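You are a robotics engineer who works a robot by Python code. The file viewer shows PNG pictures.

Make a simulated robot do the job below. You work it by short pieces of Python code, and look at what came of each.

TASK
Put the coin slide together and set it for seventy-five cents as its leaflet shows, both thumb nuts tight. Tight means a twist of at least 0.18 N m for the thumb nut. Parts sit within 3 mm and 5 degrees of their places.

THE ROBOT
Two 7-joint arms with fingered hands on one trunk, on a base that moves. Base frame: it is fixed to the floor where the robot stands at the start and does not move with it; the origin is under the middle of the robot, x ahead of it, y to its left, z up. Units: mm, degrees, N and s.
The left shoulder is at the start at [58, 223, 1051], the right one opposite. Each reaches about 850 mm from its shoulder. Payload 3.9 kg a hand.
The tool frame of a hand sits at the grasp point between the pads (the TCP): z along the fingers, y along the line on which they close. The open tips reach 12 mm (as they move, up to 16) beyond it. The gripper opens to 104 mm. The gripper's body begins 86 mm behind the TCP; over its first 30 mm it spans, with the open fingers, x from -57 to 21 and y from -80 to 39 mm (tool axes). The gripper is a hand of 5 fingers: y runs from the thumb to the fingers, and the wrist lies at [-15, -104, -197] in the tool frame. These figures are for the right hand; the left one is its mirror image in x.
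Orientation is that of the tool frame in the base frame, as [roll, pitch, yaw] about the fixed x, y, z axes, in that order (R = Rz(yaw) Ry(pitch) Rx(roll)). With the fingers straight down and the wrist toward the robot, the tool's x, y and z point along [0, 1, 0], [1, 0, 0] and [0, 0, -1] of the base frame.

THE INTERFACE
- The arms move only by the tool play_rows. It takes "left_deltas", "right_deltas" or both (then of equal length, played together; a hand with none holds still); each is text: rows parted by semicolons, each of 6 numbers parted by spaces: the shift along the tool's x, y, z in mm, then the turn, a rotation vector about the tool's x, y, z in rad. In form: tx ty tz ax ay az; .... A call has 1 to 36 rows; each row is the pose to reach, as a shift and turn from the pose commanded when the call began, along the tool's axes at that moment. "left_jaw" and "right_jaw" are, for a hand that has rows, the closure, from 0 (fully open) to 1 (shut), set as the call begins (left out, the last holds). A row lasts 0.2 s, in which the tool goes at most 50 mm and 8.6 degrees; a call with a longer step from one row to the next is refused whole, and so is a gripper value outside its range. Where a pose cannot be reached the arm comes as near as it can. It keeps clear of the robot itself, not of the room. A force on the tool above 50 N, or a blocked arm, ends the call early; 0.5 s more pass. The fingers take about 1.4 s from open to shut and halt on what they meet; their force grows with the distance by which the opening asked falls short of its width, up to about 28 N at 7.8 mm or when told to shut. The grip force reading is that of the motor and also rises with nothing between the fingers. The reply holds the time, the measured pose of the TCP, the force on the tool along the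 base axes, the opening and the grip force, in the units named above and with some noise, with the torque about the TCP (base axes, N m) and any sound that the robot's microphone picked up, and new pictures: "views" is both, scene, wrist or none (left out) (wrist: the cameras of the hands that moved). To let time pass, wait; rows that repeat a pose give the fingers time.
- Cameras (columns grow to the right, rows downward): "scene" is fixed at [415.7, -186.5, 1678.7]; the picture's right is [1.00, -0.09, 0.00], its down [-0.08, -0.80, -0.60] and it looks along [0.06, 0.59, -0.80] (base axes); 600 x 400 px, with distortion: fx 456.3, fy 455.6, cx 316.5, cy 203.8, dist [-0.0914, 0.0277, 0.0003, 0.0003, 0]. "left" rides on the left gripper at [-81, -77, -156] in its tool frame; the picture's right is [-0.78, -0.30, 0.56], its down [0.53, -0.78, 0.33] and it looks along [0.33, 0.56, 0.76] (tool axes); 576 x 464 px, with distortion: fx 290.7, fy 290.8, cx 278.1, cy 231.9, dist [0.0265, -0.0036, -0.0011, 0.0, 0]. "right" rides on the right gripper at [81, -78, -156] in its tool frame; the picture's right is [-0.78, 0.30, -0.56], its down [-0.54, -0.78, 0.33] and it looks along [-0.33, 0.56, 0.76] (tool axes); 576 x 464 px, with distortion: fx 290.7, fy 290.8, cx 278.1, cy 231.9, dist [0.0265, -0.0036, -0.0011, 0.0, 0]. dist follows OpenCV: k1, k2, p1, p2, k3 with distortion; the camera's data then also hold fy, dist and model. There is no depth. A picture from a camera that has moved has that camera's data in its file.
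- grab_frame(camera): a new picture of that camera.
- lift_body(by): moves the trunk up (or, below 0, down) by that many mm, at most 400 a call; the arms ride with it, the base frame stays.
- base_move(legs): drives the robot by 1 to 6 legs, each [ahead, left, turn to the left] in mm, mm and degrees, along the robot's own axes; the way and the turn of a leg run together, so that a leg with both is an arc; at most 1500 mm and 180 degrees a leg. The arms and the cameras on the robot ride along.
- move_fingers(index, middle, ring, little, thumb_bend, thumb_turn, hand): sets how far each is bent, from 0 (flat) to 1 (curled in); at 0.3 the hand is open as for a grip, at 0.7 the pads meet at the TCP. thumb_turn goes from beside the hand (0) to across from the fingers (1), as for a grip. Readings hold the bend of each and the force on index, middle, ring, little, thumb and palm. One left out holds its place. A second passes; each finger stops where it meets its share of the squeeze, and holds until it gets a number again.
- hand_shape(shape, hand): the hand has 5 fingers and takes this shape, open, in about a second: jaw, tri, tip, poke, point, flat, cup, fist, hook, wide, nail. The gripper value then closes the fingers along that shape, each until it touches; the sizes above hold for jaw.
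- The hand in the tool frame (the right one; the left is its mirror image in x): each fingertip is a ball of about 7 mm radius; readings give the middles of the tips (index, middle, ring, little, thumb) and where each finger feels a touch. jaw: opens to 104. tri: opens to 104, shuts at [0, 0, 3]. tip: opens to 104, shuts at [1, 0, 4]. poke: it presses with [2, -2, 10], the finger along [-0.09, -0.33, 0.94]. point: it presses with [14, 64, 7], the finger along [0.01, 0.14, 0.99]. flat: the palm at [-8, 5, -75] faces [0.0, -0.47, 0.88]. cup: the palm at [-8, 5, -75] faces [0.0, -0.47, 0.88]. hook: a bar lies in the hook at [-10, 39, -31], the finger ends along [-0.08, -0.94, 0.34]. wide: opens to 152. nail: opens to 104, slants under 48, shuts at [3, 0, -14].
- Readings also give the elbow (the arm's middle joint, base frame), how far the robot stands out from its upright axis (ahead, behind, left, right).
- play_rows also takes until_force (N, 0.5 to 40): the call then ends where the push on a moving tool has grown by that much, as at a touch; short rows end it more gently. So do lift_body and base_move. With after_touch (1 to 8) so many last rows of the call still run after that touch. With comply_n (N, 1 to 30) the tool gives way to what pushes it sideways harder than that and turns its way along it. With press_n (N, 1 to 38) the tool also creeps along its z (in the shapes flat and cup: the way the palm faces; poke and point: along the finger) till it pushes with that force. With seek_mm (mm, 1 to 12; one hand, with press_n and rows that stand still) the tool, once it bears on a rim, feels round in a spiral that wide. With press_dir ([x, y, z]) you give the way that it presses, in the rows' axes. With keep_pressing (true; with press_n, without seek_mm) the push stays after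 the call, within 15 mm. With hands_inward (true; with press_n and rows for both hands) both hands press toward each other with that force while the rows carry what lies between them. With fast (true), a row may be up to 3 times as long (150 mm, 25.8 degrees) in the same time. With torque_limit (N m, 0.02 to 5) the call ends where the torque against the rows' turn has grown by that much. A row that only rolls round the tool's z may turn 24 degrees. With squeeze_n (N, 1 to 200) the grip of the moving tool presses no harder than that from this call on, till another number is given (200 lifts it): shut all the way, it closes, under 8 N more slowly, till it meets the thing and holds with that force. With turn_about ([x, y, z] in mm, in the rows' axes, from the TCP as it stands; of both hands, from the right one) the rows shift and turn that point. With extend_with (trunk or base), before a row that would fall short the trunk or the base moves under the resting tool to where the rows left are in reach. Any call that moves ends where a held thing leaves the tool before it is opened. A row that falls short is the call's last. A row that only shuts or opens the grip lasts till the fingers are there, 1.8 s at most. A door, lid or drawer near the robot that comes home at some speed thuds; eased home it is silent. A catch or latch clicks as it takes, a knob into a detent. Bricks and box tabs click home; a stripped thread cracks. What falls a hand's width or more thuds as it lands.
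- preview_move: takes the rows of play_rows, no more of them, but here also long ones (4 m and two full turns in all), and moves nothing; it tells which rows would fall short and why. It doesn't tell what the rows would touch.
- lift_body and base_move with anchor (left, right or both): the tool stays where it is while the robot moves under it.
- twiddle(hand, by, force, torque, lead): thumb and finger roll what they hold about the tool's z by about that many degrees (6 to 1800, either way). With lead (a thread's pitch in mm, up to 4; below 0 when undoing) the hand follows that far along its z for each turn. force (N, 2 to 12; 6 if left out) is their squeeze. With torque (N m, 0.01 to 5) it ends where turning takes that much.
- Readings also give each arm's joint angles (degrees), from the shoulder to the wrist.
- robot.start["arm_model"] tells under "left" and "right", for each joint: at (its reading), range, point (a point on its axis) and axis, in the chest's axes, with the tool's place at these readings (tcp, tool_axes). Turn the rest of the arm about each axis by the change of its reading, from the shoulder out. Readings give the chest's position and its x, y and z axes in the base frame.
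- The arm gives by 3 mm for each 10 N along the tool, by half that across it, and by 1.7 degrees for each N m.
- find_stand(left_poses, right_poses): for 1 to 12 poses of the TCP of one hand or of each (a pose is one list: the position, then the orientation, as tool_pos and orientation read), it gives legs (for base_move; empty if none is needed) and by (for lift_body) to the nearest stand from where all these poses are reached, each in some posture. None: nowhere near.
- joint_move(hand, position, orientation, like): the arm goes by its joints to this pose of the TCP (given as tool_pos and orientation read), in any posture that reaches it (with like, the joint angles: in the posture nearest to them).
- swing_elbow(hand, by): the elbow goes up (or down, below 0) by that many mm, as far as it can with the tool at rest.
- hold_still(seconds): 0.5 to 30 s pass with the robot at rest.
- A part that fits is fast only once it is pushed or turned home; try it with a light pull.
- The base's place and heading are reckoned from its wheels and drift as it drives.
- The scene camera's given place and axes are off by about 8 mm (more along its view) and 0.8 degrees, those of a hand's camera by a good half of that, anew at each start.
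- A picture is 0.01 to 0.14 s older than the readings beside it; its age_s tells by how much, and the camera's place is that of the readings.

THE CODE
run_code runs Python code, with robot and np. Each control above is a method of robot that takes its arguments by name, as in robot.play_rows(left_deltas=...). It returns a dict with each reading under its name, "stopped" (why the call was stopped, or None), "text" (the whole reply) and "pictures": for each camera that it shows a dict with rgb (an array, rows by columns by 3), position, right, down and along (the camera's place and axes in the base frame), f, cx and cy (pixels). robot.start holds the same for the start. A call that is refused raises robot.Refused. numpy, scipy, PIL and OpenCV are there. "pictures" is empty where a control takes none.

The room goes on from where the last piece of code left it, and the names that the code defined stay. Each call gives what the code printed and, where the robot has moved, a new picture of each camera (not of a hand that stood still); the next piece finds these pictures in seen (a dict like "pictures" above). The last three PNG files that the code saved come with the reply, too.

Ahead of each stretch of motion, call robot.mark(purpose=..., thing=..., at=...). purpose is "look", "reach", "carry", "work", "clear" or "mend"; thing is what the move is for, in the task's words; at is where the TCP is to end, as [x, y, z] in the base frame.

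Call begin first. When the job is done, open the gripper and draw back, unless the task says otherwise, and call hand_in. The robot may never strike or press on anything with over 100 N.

Request:
begin()

```text
The code runs in /workdir/runs/start0.
time_s: 0.0
left_tool_pos: [389.5, 425.6, 1066.0]
left_orientation: [-179.9, 0.1, 89.9]
left_wrist_force: [0.5, -0.8, -0.5]
left_ft_torque: [-0.01, 0.01, -0.02]
left_gripper_width: 103.6
left_gripper_force: 0.0
left_shape: jaw
left_bend: [0.3, 0.3, 0.3, 0.3, 0.3, 0.97]
left_finger forces: [0.1, 0.0, 0.1, 0.0, 0.0, 0.0]
left_fingertips: [[-6.6, 57.1, 2.6], [12.0, 59.3, 4.1], [28.5, 59.4, 0.0], [43.2, 57.0, -19.0], [-0.2, -59.1, 1.7]]
left_joint angles: [37.3, 97.2, 10.8, 113.7, 97.0, -88.4, 24.8]
left_elbow: [52.7, 547.2, 1100.9]
right_tool_pos: [433.8, 52.4, 1105.3]
right_orientation: [-180.0, 0.1, 90.1]
right_wrist_force: [-0.2, -0.9, 0.5]
right_ft_torque: [-0.01, -0.02, -0.02]
right_gripper_width: 103.4
right_gripper_force: 0.0
right_shape: jaw
right_bend: [0.3, 0.3, 0.3, 0.3, 0.3, 0.97]
right_finger forces: [0.0, 0.0, 0.0, 0.0, 0.0, 0.0]
right_fingertips: [[6.3, 57.6, 3.1], [-11.1, 59.3, 4.1], [-28.2, 58.6, 0.3], [-43.9, 56.6, -19.3], [0.1, -59.0, 2.1]]
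right_joint angles: [134.1, 10.0, -80.2, 96.0, -91.4, 99.5, -94.3]
right_elbow: [322.2, -260.7, 1237.9]
trunk travel left (down, up): [-175.0, 216.0]
robot x, y, heading: [-0.7, -0.3, -0.0]
stands out: [510.0, 424.0, 618.0, 316.0]
chest position: [19.5, 2.6, 1056.3]
chest axes: [[0.9859, -0.0004, -0.1674], [0.0, 1.0, -0.0022], [0.1674, 0.0021, 0.9859]]
at 0 s; pictures: scene, right, left
```

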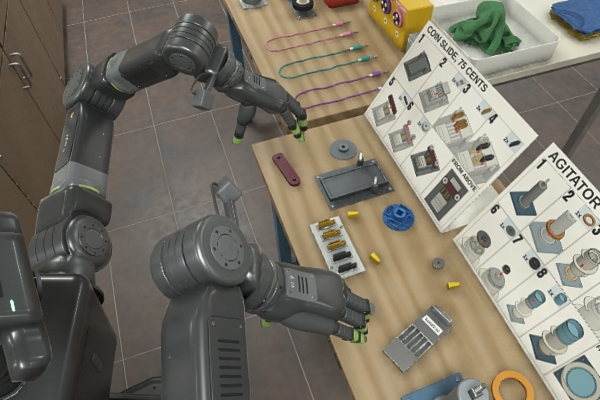

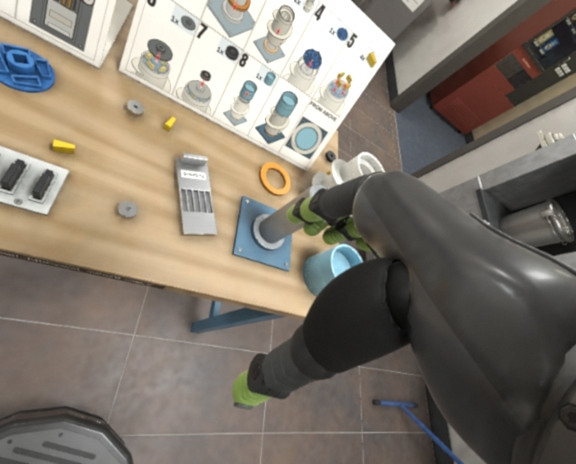

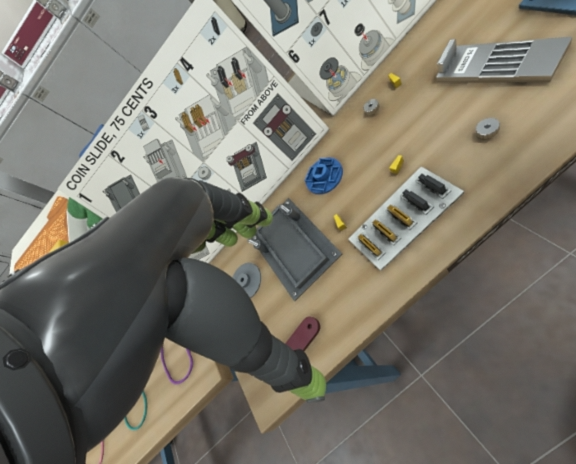

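```python
import numpy as np, cv2
from PIL import Image
S=robot.start
print(S.keys())
for k,v in S['pictures'].items():
    print(k,{a:(b if a!='rgb' else b.shape) for a,b in v.items()})
print(S['arm_model'])
def crop(p,box,s,name):
    im=Image.fromarray(p['rgb'] if isinstance(p,dict) else p).crop(box)
    im=im.resize((int(im.width*s),int(im.height*s)),Image.LANCZOS); im.save(name)
crop(S['pictures']['scene'],(360,15,545,240),5,'a.png')
crop(S['pictures']['left'],(60,0,340,230),4.5,'b.png')
crop(S['pictures']['scene'],(250,110,480,380),4.5,'c.png')
```

```text
dict_keys(['stopped', 'text', 'time_s', 'left_tool_pos', 'left_orientation', 'left_wrist_force', 'left_ft_torque', 'left_gripper_width', 'left_gripper_force', 'left_shape', 'left_bend', 'left_finger forces', 'left_fingertips', 'left_joint angles', 'left_elbow', 'right_tool_pos', 'right_orientation', 'right_wrist_force', 'right_ft_torque', 'right_gripper_width', 'right_gripper_force', 'right_shape', 'right_bend', 'right_finger forces', 'right_fingertips', 'right_joint angles', 'right_elbow', 'trunk travel left (down, up)', 'robot x, y, heading', 'stands out', 'chest position', 'chest axes', 'pictures', 'arm_model'])
scene {'position': array([ 415.7, -186.5, 1678.7]), 'right': array([ 0.9955, -0.0943,  0.    ]), 'down': array([-0.0756, -0.7986, -0.5971]), 'along': array([ 0.0563,  0.5944, -0.8022]), 'f': 456.3, 'cx': 316.5, 'cy': 203.8, 'fy': 455.6, 'dist': array([-0.0914,  0.0277,  0.0003,  0.0003,  0.    ]), 'model': 'radial', 'age_s': 0.05, 'rgb': (400, 600, 3)}
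right {'position': array([ 355.5,  134.3, 1260.6]), 'right': array([ 0.2976, -0.7744,  0.5583]), 'down': array([-0.7766, -0.5365, -0.3303]), 'along': array([ 0.5553, -0.3353, -0.7611]), 'f': 290.7, 'cx': 278.1, 'cy': 231.9, 'fy': 290.8, 'dist': array([ 0.0265, -0.0036, -0.0011,  0.    ,  0.    ]), 'model': 'radial', 'age_s': 0.049, 'rgb': (464, 576, 3)}
left {'position': array([ 311.6,  344.3, 1221.8]), 'right': array([-0.2975, -0.7763, -0.5557]), 'down': array([-0.7771,  0.5351, -0.3315]), 'along': array([ 0.5548,  0.3331, -0.7624]), 'f': 290.7, 'cx': 278.1, 'cy': 231.9, 'fy': 290.8, 'dist': array([ 0.0265, -0.0036, -0.0011,  0.    ,  0.    ]), 'model': 'radial', 'age_s': 0.052, 'rgb': (464, 576, 3)}
{'left': {'at': [37.29, 97.22, 10.76, 113.69, 97.04, -88.41, 24.82], 'range': [[-66.0, 170.0], [-23.0, 147.0], [-147.0, 147.0], [2.0, 144.0], [-164.0, 164.0], [-115.0, 115.0], [-172.0, 172.0]], 'point': [[38.9, 151.3, 0.8], [38.9, 220.8, 1.0], [31.4, 318.2, 11.0], [27.2, 545.2, 49.3], [93.4, 522.4, 119.0], [225.6, 435.8, 250.5], [265.6, 435.9, 212.7]], 'axis': [[0.0004, -1.0, -0.0021], [0.795, -0.001, 0.6066], [0.0766, -0.9918, -0.1021], [0.7395, 0.1252, -0.6614], [-0.6432, 0.4212, -0.6395], [-0.2877, -0.9069, -0.308], [-0.7272, -0.0025, 0.6864]], 'slides': [False, False, False, False, False, False, False], 'tcp': [361.7, 421.4, 73.5], 'tool_axes': [[-0.0005, 1.0, 0.003], [0.9858, 0.0, 0.1677], [0.1677, 0.0031, -0.9858]]}, 'right': {'at': [134.14, 10.03, -80.21, 96.05, -91.38, 99.49, -94.29], 'range': [[-66.0, 170.0], [-23.0, 147.0], [-147.0, 147.0], [2.0, 144.0], [-164.0, 164.0], [-115.0, 115.0], [-172.0, 172.0]], 'point': [[39.0, -155.8, 0.2], [39.0, -225.3, 0.0], [108.4, -242.6, 67.4], [270.5, -263.4, 229.6], [277.7, -169.7, 260.2], [263.3, 32.4, 295.2], [303.2, 32.6, 257.4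]], 'axis': [[0.0004, -1.0, -0.0021], [0.697, 0.0018, -0.717], [0.7062, -0.1753, 0.686], [-0.708, -0.1691, 0.6856], [-0.0702, 0.9829, 0.17], [-0.6854, 0.0763, -0.7242], [0.7265, 0.0031, -0.6872]], 'slides': [False, False, False, False, False, False, False], 'tcp': [399.1, 48.2, 118.1], 'tool_axes': [[-0.0012, 1.0, 0.0032], [0.986, 0.0007, 0.1666], [0.1666, 0.0033, -0.986]]}}
at 0 s; pictures: a.png, b.png, c.png
```

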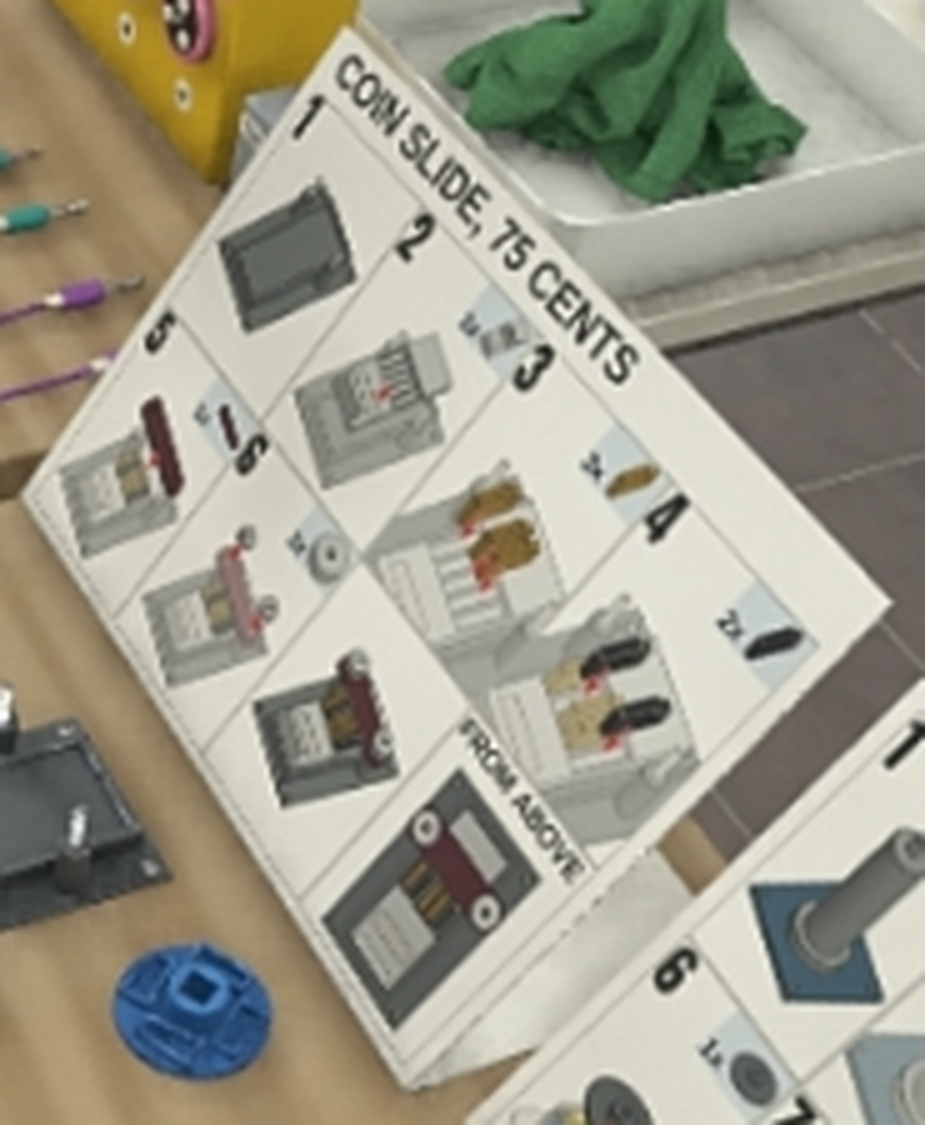

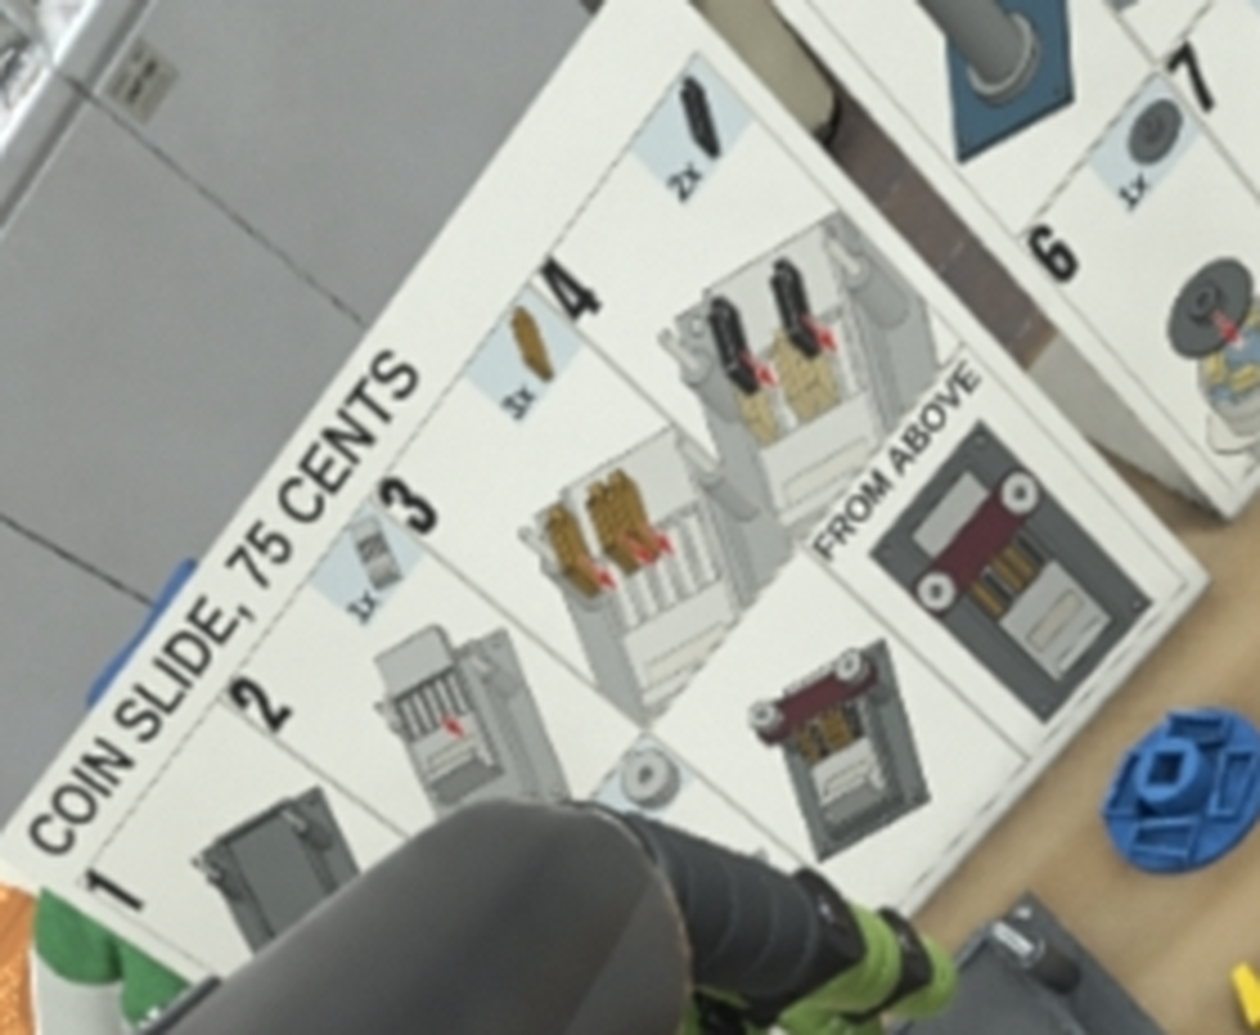

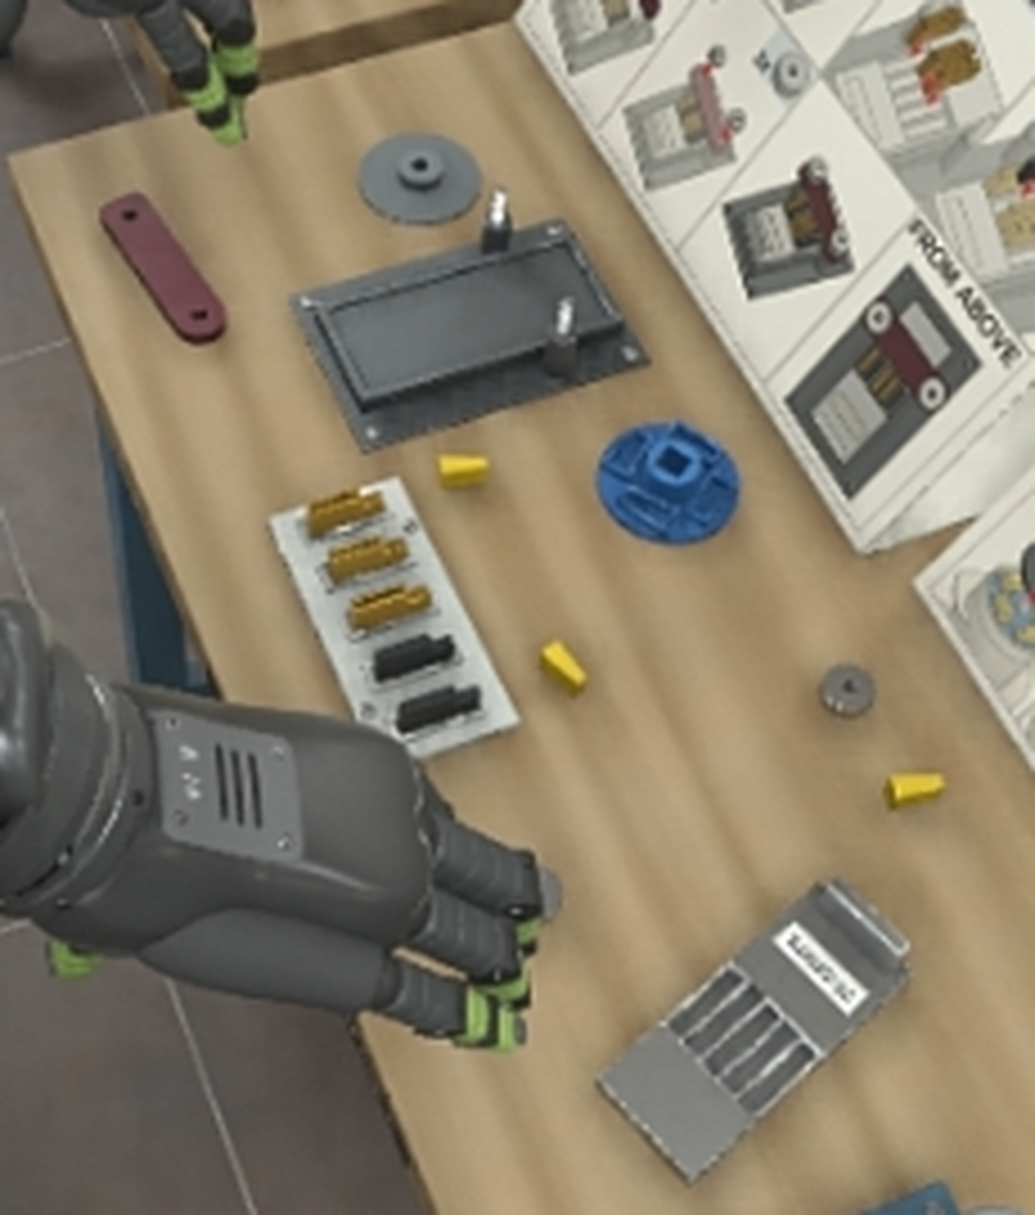

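```python
from scipy.spatial.transform import Rotation as Rot
def K(p): return np.array([[p['f'],0,p['cx']],[0,p['fy'],p['cy']],[0,0,1.]])
def Rc(p):
    M=np.array([p['right'],p['down'],p['along']],float)
    u,s,vt=np.linalg.svd(M); return u@vt
def ray(p,uv):
    x=cv2.undistortPoints(np.array(uv,float).reshape(-1,1,2),K(p),np.array(p['dist'],float)).reshape(-1,2)
    d=np.c_[x,np.ones(len(x))]@Rc(p); return d/np.linalg.norm(d,axis=1)[:,None]
def proj(p,X):
    X=np.array(X,float).reshape(-1,3); Y=(X-p['position'])@Rc(p).T
    x=Y[:,0]/Y[:,2]; y=Y[:,1]/Y[:,2]; k1,k2,p1,p2,k3=p['dist']; r2=x*x+y*y
    c=1+k1*r2+k2*r2*r2+k3*r2**3
    xd=x*c+2*p1*x*y+p2*(r2+2*x*x); yd=y*c+p1*(r2+2*y*y)+2*p2*x*y
    return np.c_[p['f']*xd+p['cx'],p['fy']*yd+p['cy']]
def onz(p,uv,z):
    d=ray(p,uv); t=(z-p['position'][2])/d[:,2]; return p['position']+d*t[:,None]
def tri(obs):
    A=np.zeros((3,3));b=np.zeros(3)
    for p,uv in obs:
        d=ray(p,uv)[0];M=np.eye(3)-np.outer(d,d);A+=M;b+=M@p['position']
    X=np.linalg.solve(A,b)
    return X,[np.round(proj(p,X)[0]-uv,1) for p,uv in obs]
def grab(cam,n=6):
    fr=[robot.grab_frame(camera=cam) for i in range(n)]
    fr=[f['pictures'][cam] if 'pictures' in f else f for f in fr]
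    p=dict(fr[-1]); p['rgb']=np.clip(np.mean([f['rgb'].astype(float) for f in fr],0)+.5,0,255).astype(np.uint8)
    for k in ['position','right','down','along']: p[k]=np.mean([f[k] for f in fr],0)
    return p
def zoom(p,box,s,name=None,grid=10):
    x0,y0,x1,y1=box
    img=p['rgb']
    M=np.array([[s,0,-x0*s],[0,s,-y0*s]],float)
    im=cv2.warpAffine(img,M,(int((x1-x0)*s),int((y1-y0)*s)),flags=cv2.INTER_CUBIC)
    if grid:
        for x in range(int(np.ceil(x0/grid)*grid),int(x1),grid):
            X=int(round((x-x0)*s)); cv2.line(im,(X,0),(X,8),(255,0,0),1); cv2.putText(im,str(x),(X-12,20),0,0.38,(255,0,0),1)
        for y in range(int(np.ceil(y0/grid)*grid),int(y1),grid):
            Y=int(round((y-y0)*s)); cv2.line(im,(0,Y),(8,Y),(255,0,0),1); cv2.putText(im,str(y),(10,Y+4),0,0.38,(255,0,0),1)
    if name: Image.fromarray(im).save(name)
    return im
P0={c:grab(c,10) for c in ['scene','left','right']}
zoom(P0['left'],(230,150,480,360),5,'a.png')
zoom(P0['right'],(0,80,250,260),5,'b.png')
zoom(P0['left'],(350,20,576,160),5,'c.png')
```

```text
at 0 s; pictures: a.png, b.png, c.png
```

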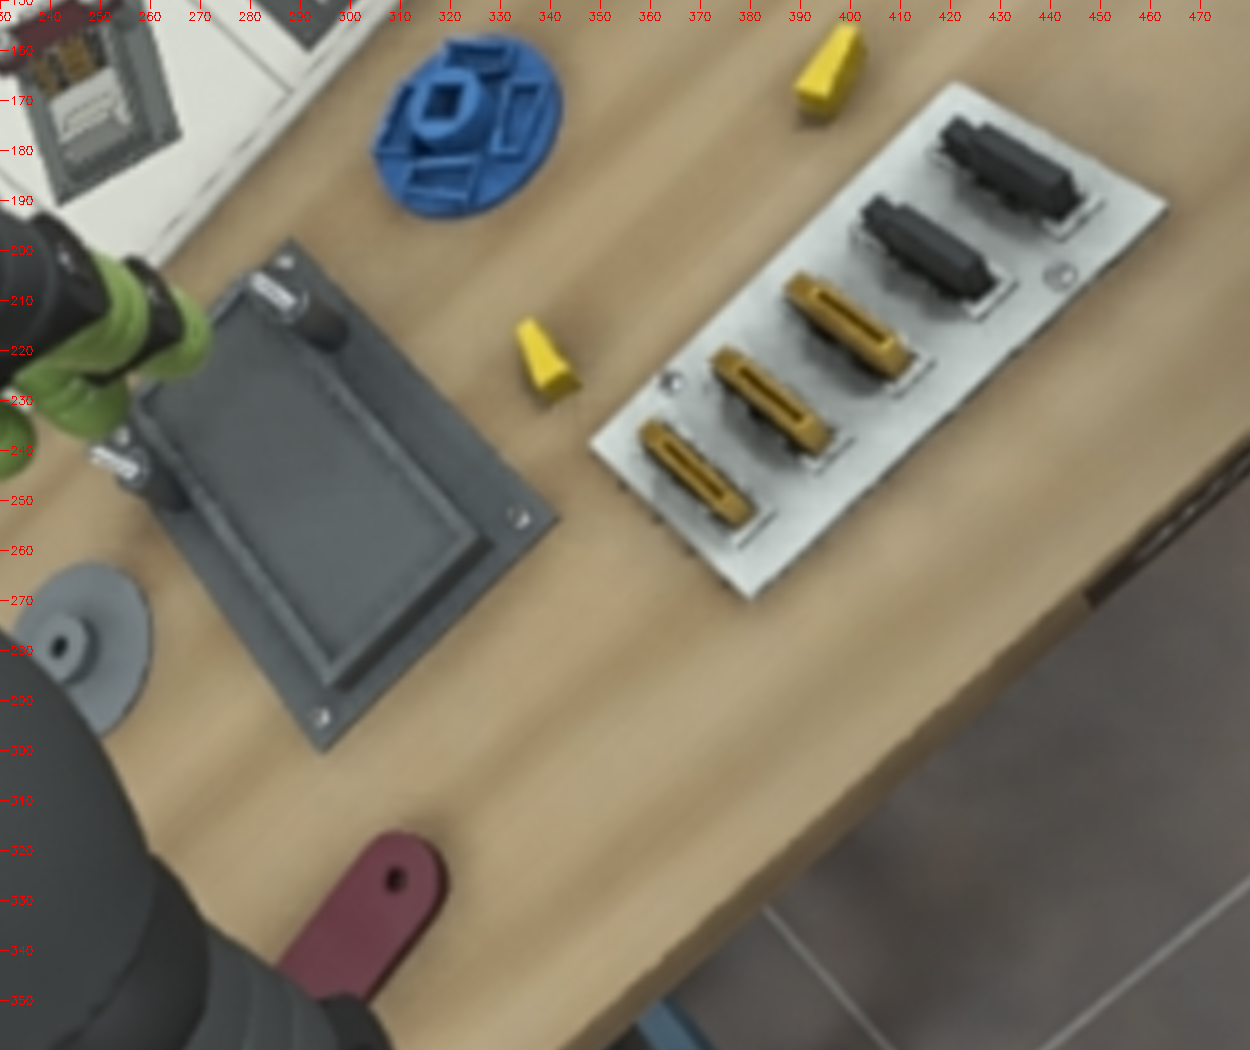

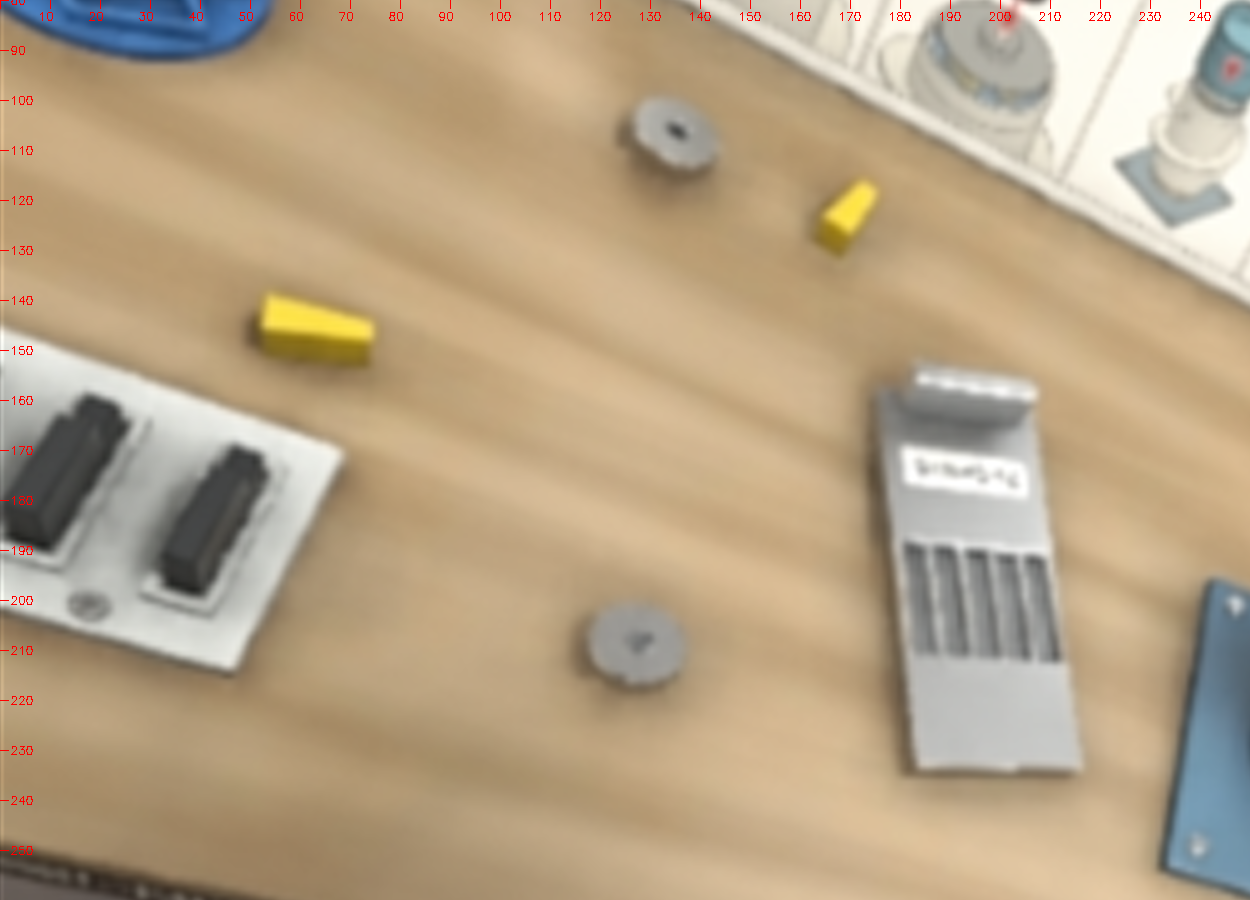

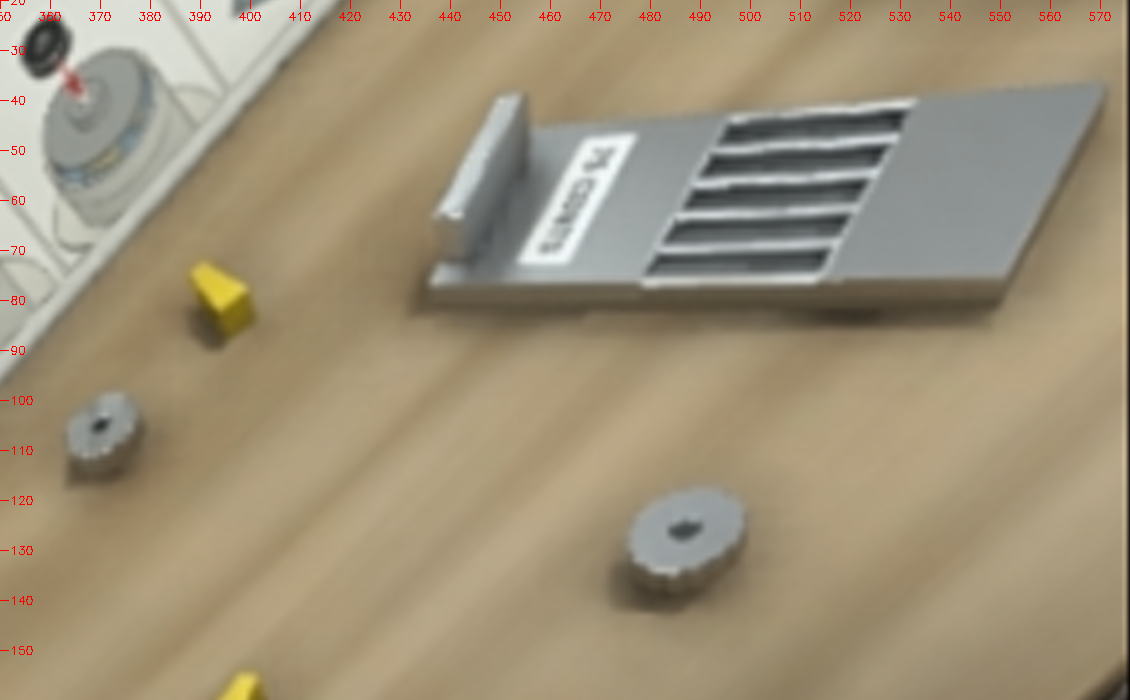

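```python
zoom(P0['scene'],(260,130,420,285),7,'a.png')
zoom(P0['scene'],(340,235,480,385),7,'b.png')
# rough
L,Rr,Sc=P0['left'],P0['right'],P0['scene']
print(tri([(L,(370,105)),(Rr,(135.4,106.1)),(Sc,(438.5,262.8))]))
print(tri([(L,(487,126)),(Rr,(127.7,208.3))]))
print(tri([(L,(463.5,191)),(Rr,(47,214.2))]))
print(tri([(L,(421,166)),(Rr,(69,171)),(Sc,(365.5,270))]))
```

```text
(array([726.05710291, 270.52815448, 812.32917266]), [array([-0.4, -1.1]), array([-1.3,  0.8]), array([0.3, 0.2])])
(array([561.60506895, 181.11617321, 806.32313118]), [array([-0.4, -0.2]), array([-0.1,  0.4])])
(array([499.6028058 , 252.87612659, 799.31862058]), [array([-0., -0.]), array([-0.,  0.])])
(array([565.67961921, 271.71754186, 805.41529857]), [array([ 0.2, -0.5]), array([-1.5, -0.5]), array([0.2, 0.5])])
at 0 s; pictures: a.png, b.png
```

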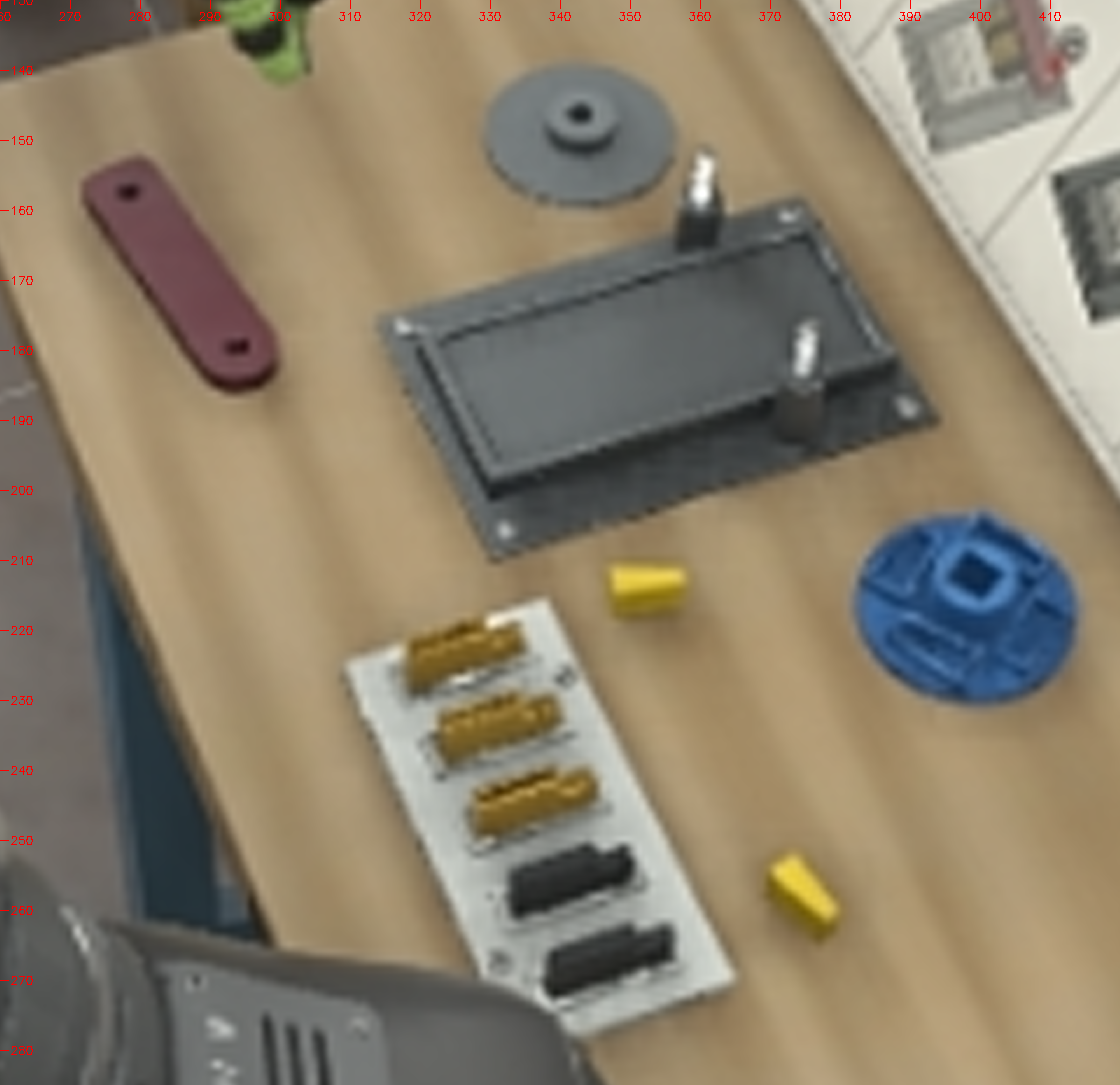

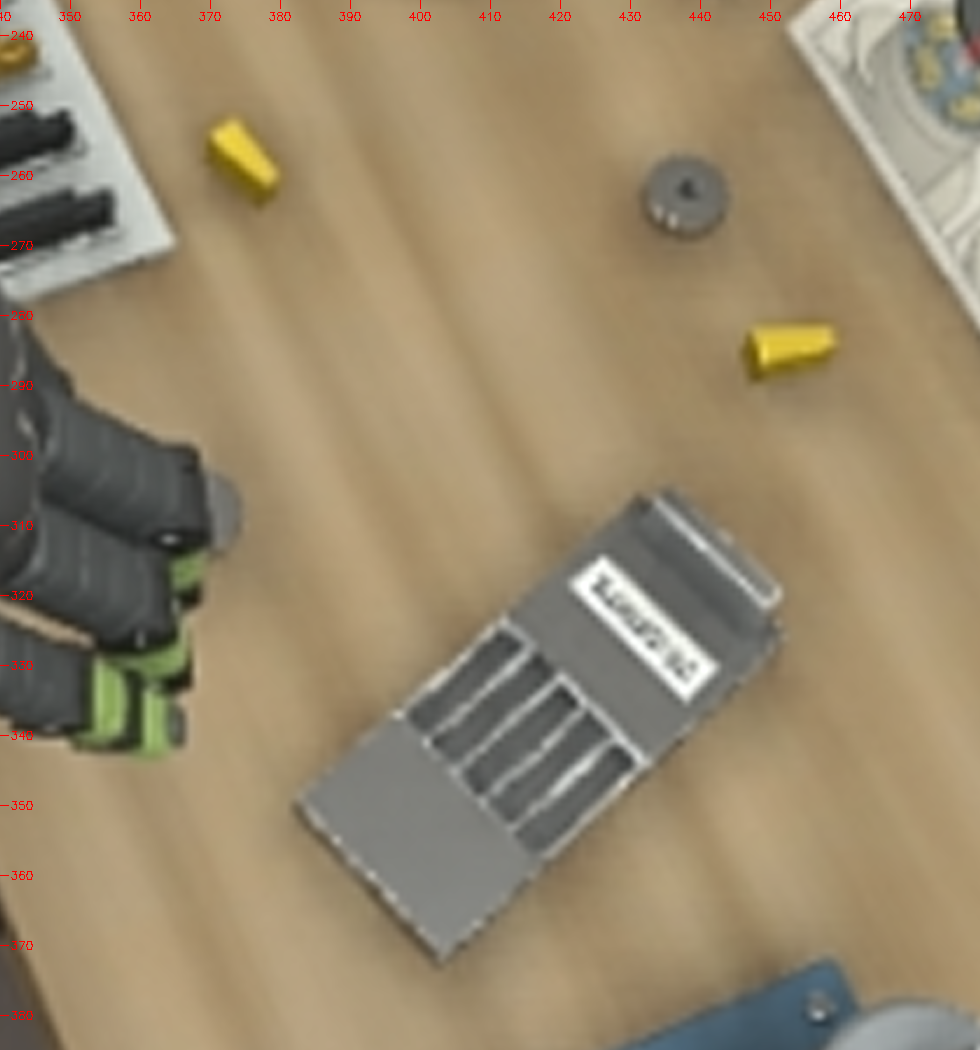

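```python
def ortho(p,x0,x1,y0,y1,z,s,name=None,grid=20):
    # picture: up=+x, left=+y
    H=int((x1-x0)*s);W=int((y1-y0)*s)
    xs=x1-np.arange(H)/s; ys=y1-np.arange(W)/s
    X,Y=np.meshgrid(xs,ys,indexing='ij')
    uv=proj(p,np.c_[X.ravel(),Y.ravel(),np.full(X.size,z)]).astype(np.float32)
    im=cv2.remap(p['rgb'],uv[:,0].reshape(H,W),uv[:,1].reshape(H,W),cv2.INTER_CUBIC)
    if grid:
        for x in range(int(np.ceil(x0/grid)*grid),int(x1),grid):
            r=int(round((x1-x)*s)); cv2.line(im,(0,r),(8,r),(255,0,0),1); cv2.putText(im,str(x),(10,r+4),0,0.38,(255,0,0),1)
        for y in range(int(np.ceil(y0/grid)*grid),int(y1),grid):
            c=int(round((y1-y)*s)); cv2.line(im,(c,0),(c,8),(255,0,0),1); cv2.putText(im,str(y),(c-12,20),0,0.38,(255,0,0),1)
    if name: Image.fromarray(im).save(name)
    return im
ortho(Sc,380,800,0,680,803,2,'a.png')
ortho(L,380,800,0,680,803,2,'b.png')
# leaflet: corners in scene
src=np.float32([[360+345/5,15+28/5],[360+890/5,15+603/5],[360+405/5,15+1088/5],[360+20/5,15+497/5]])
u=cv2.undistortPoints(src.reshape(-1,1,2),K(Sc),Sc['dist'],P=K(Sc)).reshape(-1,2)
und=cv2.undistort(Sc['rgb'],K(Sc),Sc['dist'])
M=cv2.getPerspectiveTransform(u.astype(np.float32),np.float32([[0,0],[1400,0],[1400,1000],[0,1000]]))
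Image.fromarray(cv2.warpPerspective(und,M,(1400,1000),flags=cv2.INTER_CUBIC)).save('c.png')
```

```text
at 0 s; pictures: a.png, b.png, c.png
```

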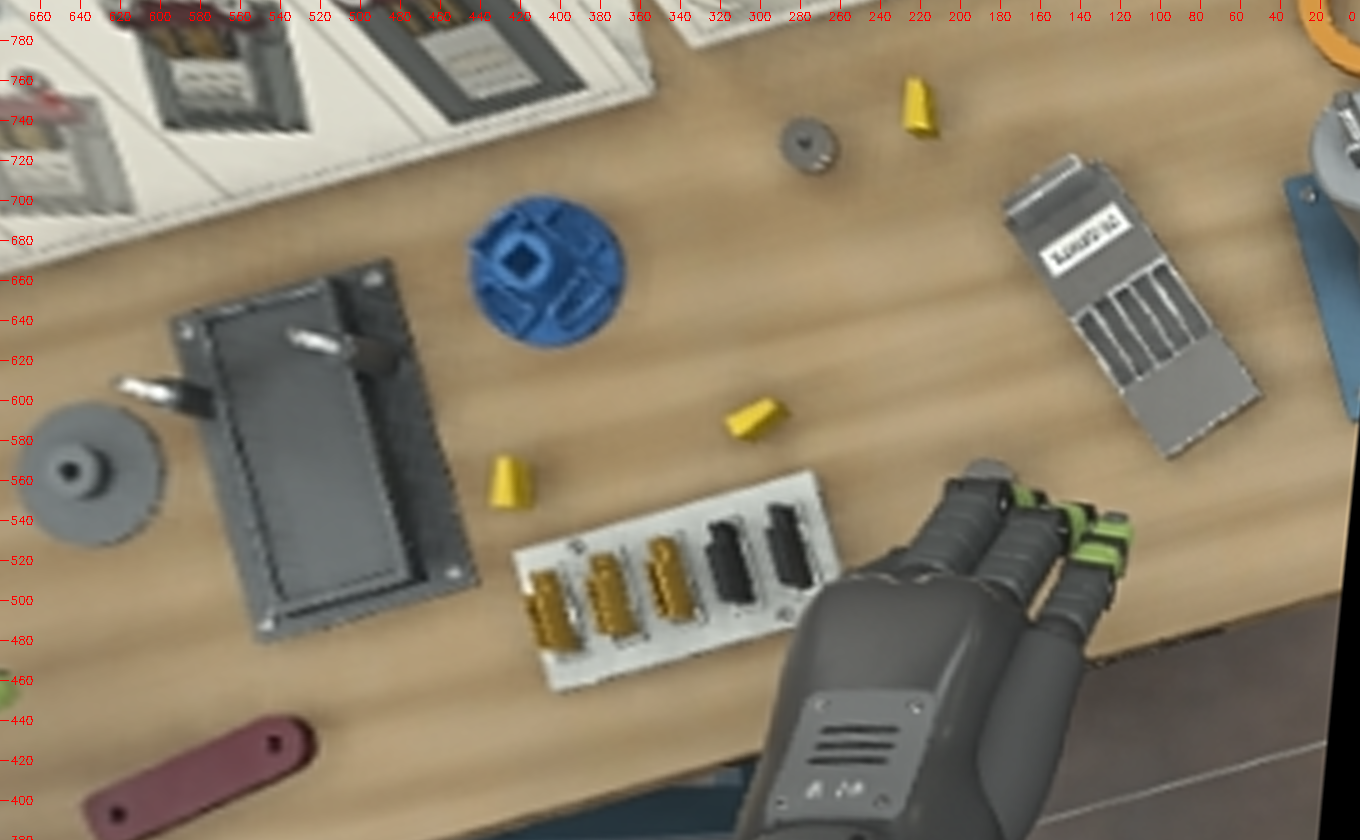

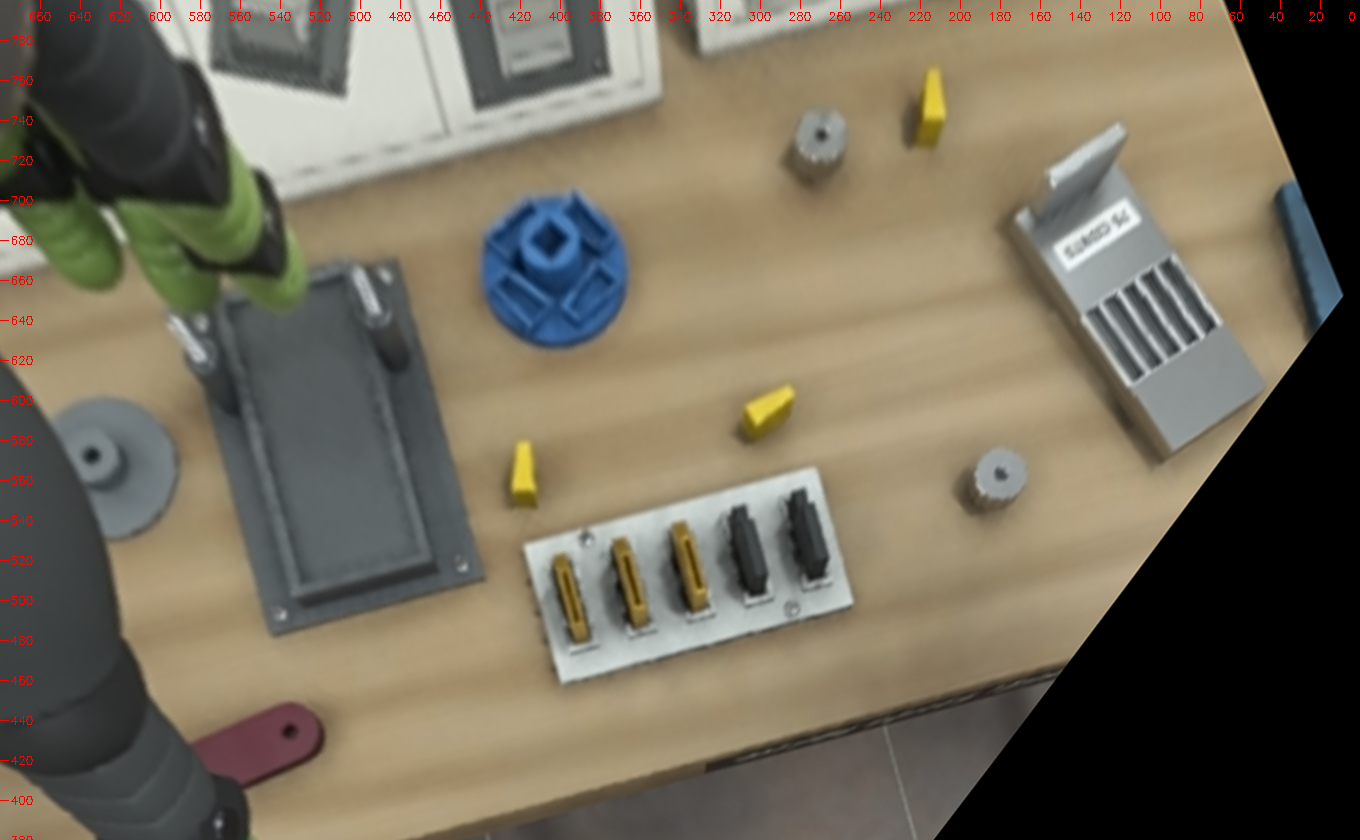

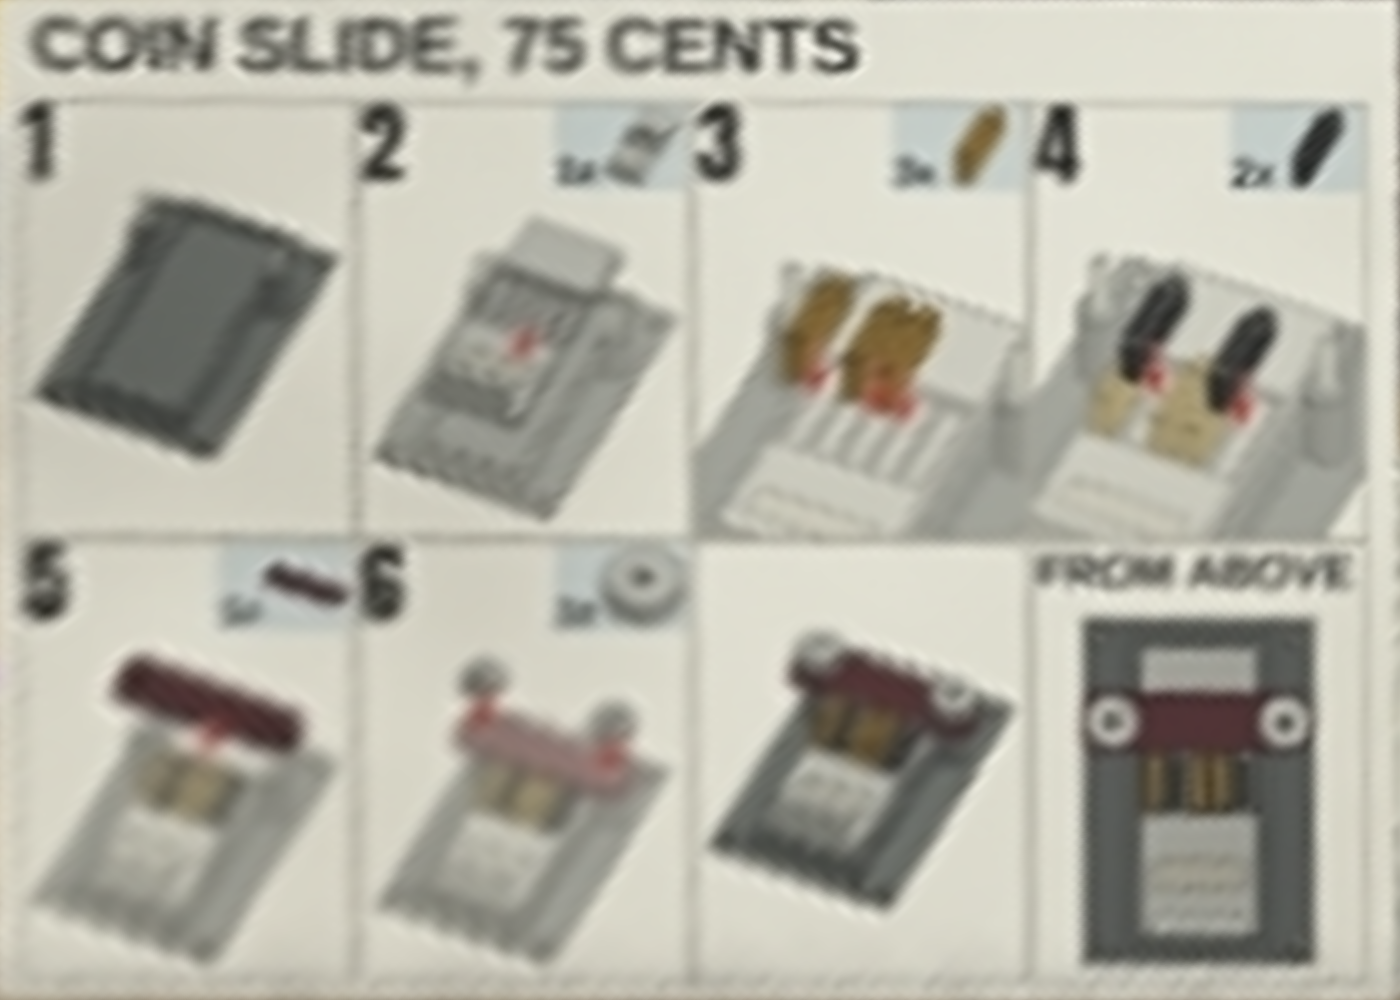

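```python
def Rh(h):
    h=np.radians(h); return np.array([[-np.sin(h),np.cos(h),0],[np.cos(h),np.sin(h),0],[0,0,-1]]).T
def Rof(o): return Rot.from_euler('xyz',o,degrees=True).as_matrix()
def eul(R): return Rot.from_matrix(R).as_euler('xyz',degrees=True)
def rows_from(p0,R0,poses):
    out=[]
    for p,R in poses:
        t=R0.T@(np.array(p)-p0); a=Rot.from_matrix(R0.T@R).as_rotvec()
        out.append(' '.join('%.3f'%v for v in t)+' '+' '.join('%.5f'%v for v in a))
    return '; '.join(out)
p0=np.array(S['left_tool_pos']);R0=Rof(S['left_orientation'])
poses=[([520,280,980],Rh(-25)),([640,110,900],Rh(-58)),([640,110,812],Rh(-58)),([640,110,900],Rh(-58)),([600,250,920],Rh(0)),([580,400,920],Rh(55)),([570,515,900],Rh(105)),([570,515,820],Rh(105))]
r=robot.preview_move(left_deltas=rows_from(p0,R0,poses)); print(r['text'])
print(robot.find_stand(left_poses=[list(p)+list(eul(R)) for p,R in poses])['text'])
# heights
def T(name,obs):
    X,e=tri(obs); print(name,np.round(X,1),e)
def sc(px,py,box,s): return (box[0]+px/s,box[1]+py/s)
La=lambda x,y:sc(x,y,(230,150),5); Lc=lambda x,y:sc(x,y,(350,20),5); Rb=lambda x,y:sc(x,y,(0,80),5)
Sa=lambda x,y:sc(x,y,(260,130),7); Sb=lambda x,y:sc(x,y,(340,235),7)
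T('screw NL',[(L,La(321,717)),(Sc,Sa(403,327))])
T('screw NR',[(L,La(519,517)),(Sc,Sa(505,530))])
T('screw FR',[(L,La(286,262)),(Sc,Sa(907,406))])
T('plate NL',[(L,La(323,753)),(Sc,Sa(378,316))])
T('plate NR',[(L,La(560,518)),(Sc,Sa(497,560))])
T('rim NL',[(L,La(330,686)),(Sc,Sa(424,335))])
T('rim NR',[(L,La(482,540)),(Sc,Sa(490,482))])
T('stud R top',[(L,La(257,283)),(Sc,Sa(808,325))])
T('stud L top',[(L,La(99,453)),(Sc,Sa(705,155))])
T('bar hole',[(L,La(395,879)),(Sc,Sa(237,346))])
T('slide tail a',[(L,Lc(1005,277)),(Rr,Rb(917,768)),(Sc,Sb(298,803))])
T('slide tail b',[(L,Lc(1105,86)),(Rr,Rb(1081,770)),(Sc,Sb(442,958))])
T('label a',[(L,Lc(519,263)),(Rr,Rb(902,447)),(Sc,Sb(602,556))])
T('label b',[(L,Lc(637,135)),(Rr,Rb(1028,498)),(Sc,Sb(690,701))])
T('tab a',[(L,Lc(450,215)),(Rr,Rb(915,372)),(Sc,Sb(660,495))])
T('tab b',[(L,Lc(513,97)),(Rr,Rb(1035,388)),(Sc,Sb(775,600))])
```

```text
left hand would fall short: row 2, 3, 4 (row 2: joint 1, 2 at its end (1 is at the shoulder); short by 14.0 mm and 2.0 degrees; another posture of the arm reaches the last pose; with extend_with the robot looks for a place from which the rows are in reach)
left fingertips at the last pose, as now bent (base frame): [[560.0, 572.0, 819.0], [543.0, 569.0, 818.0], [527.0, 565.0, 822.0], [513.0, 559.0, 841.0], [585.0, 458.0, 820.0]]
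legs: [[75.0, 0.0, 0.0]]
by: 0.0
screw NL [486.3 532.6 819.1] [array([-0.2, -0.1]), array([-0.1,  0.1])]
screw NR [513.  446.7 812.4] [array([0.3, 0.1]), array([ 0.1, -0.1])]
screw FR [657.6 486.2 810.3] [array([-0.9, -0.2]), array([-0.3,  0.7])]
plate NL [477.2 538.1 818. ] [array([-1. , -0.4]), array([-0.4,  0.6])]
plate NR [508.7 437.  807.8] [array([-0.4, -0.2]), array([-0.2,  0.2])]
rim NL [492.6 524.5 823.1] [array([-0.5, -0.2]), array([-0.2,  0.3])]
rim NR [508.4 458.3 823.3] [array([-0.3, -0.1]), array([-0.1,  0.2])]
stud R top [616.  482.2 861.5] [array([-1.8, -0.4]), array([-0.6,  1.2])]
stud L top [593.1 558.8 864.7] [array([-1.8, -0.3]), array([-0.4,  1.3])]
bar hole [428.  525.  825.1] [array([0.1, 0.1]), array([ 0.1, -0.1])]
slide tail a [572.1  94.6 807.6] [array([ 1.3, -1.1]), array([-1.4, -0.1]), array([0.6, 0.3])]
slide tail b [603.8  47.9 807.2] [array([ 2.2, -1.9]), array([-2. , -0.3]), array([0.8, 0.5])]
label a [671.4 155.9 811.2] [array([-0. , -1.5]), array([-1.7,  0.3]), array([0.4, 0.5])]
label b [686.8 111.2 808.6] [array([-0.1, -1.5]), array([-1.4,  0.2]), array([0.2, 0.6])]
tab a [687.  165.4 829.9] [array([-0.1, -1.5]), array([-1.5,  0.6]), array([0.4, 0.3])]
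tab b [712.3 130.8 829. ] [array([-0.3, -2.2]), array([-1.9,  0.9]), array([0.5, 0.4])]
at 0 s; pictures: scene
```

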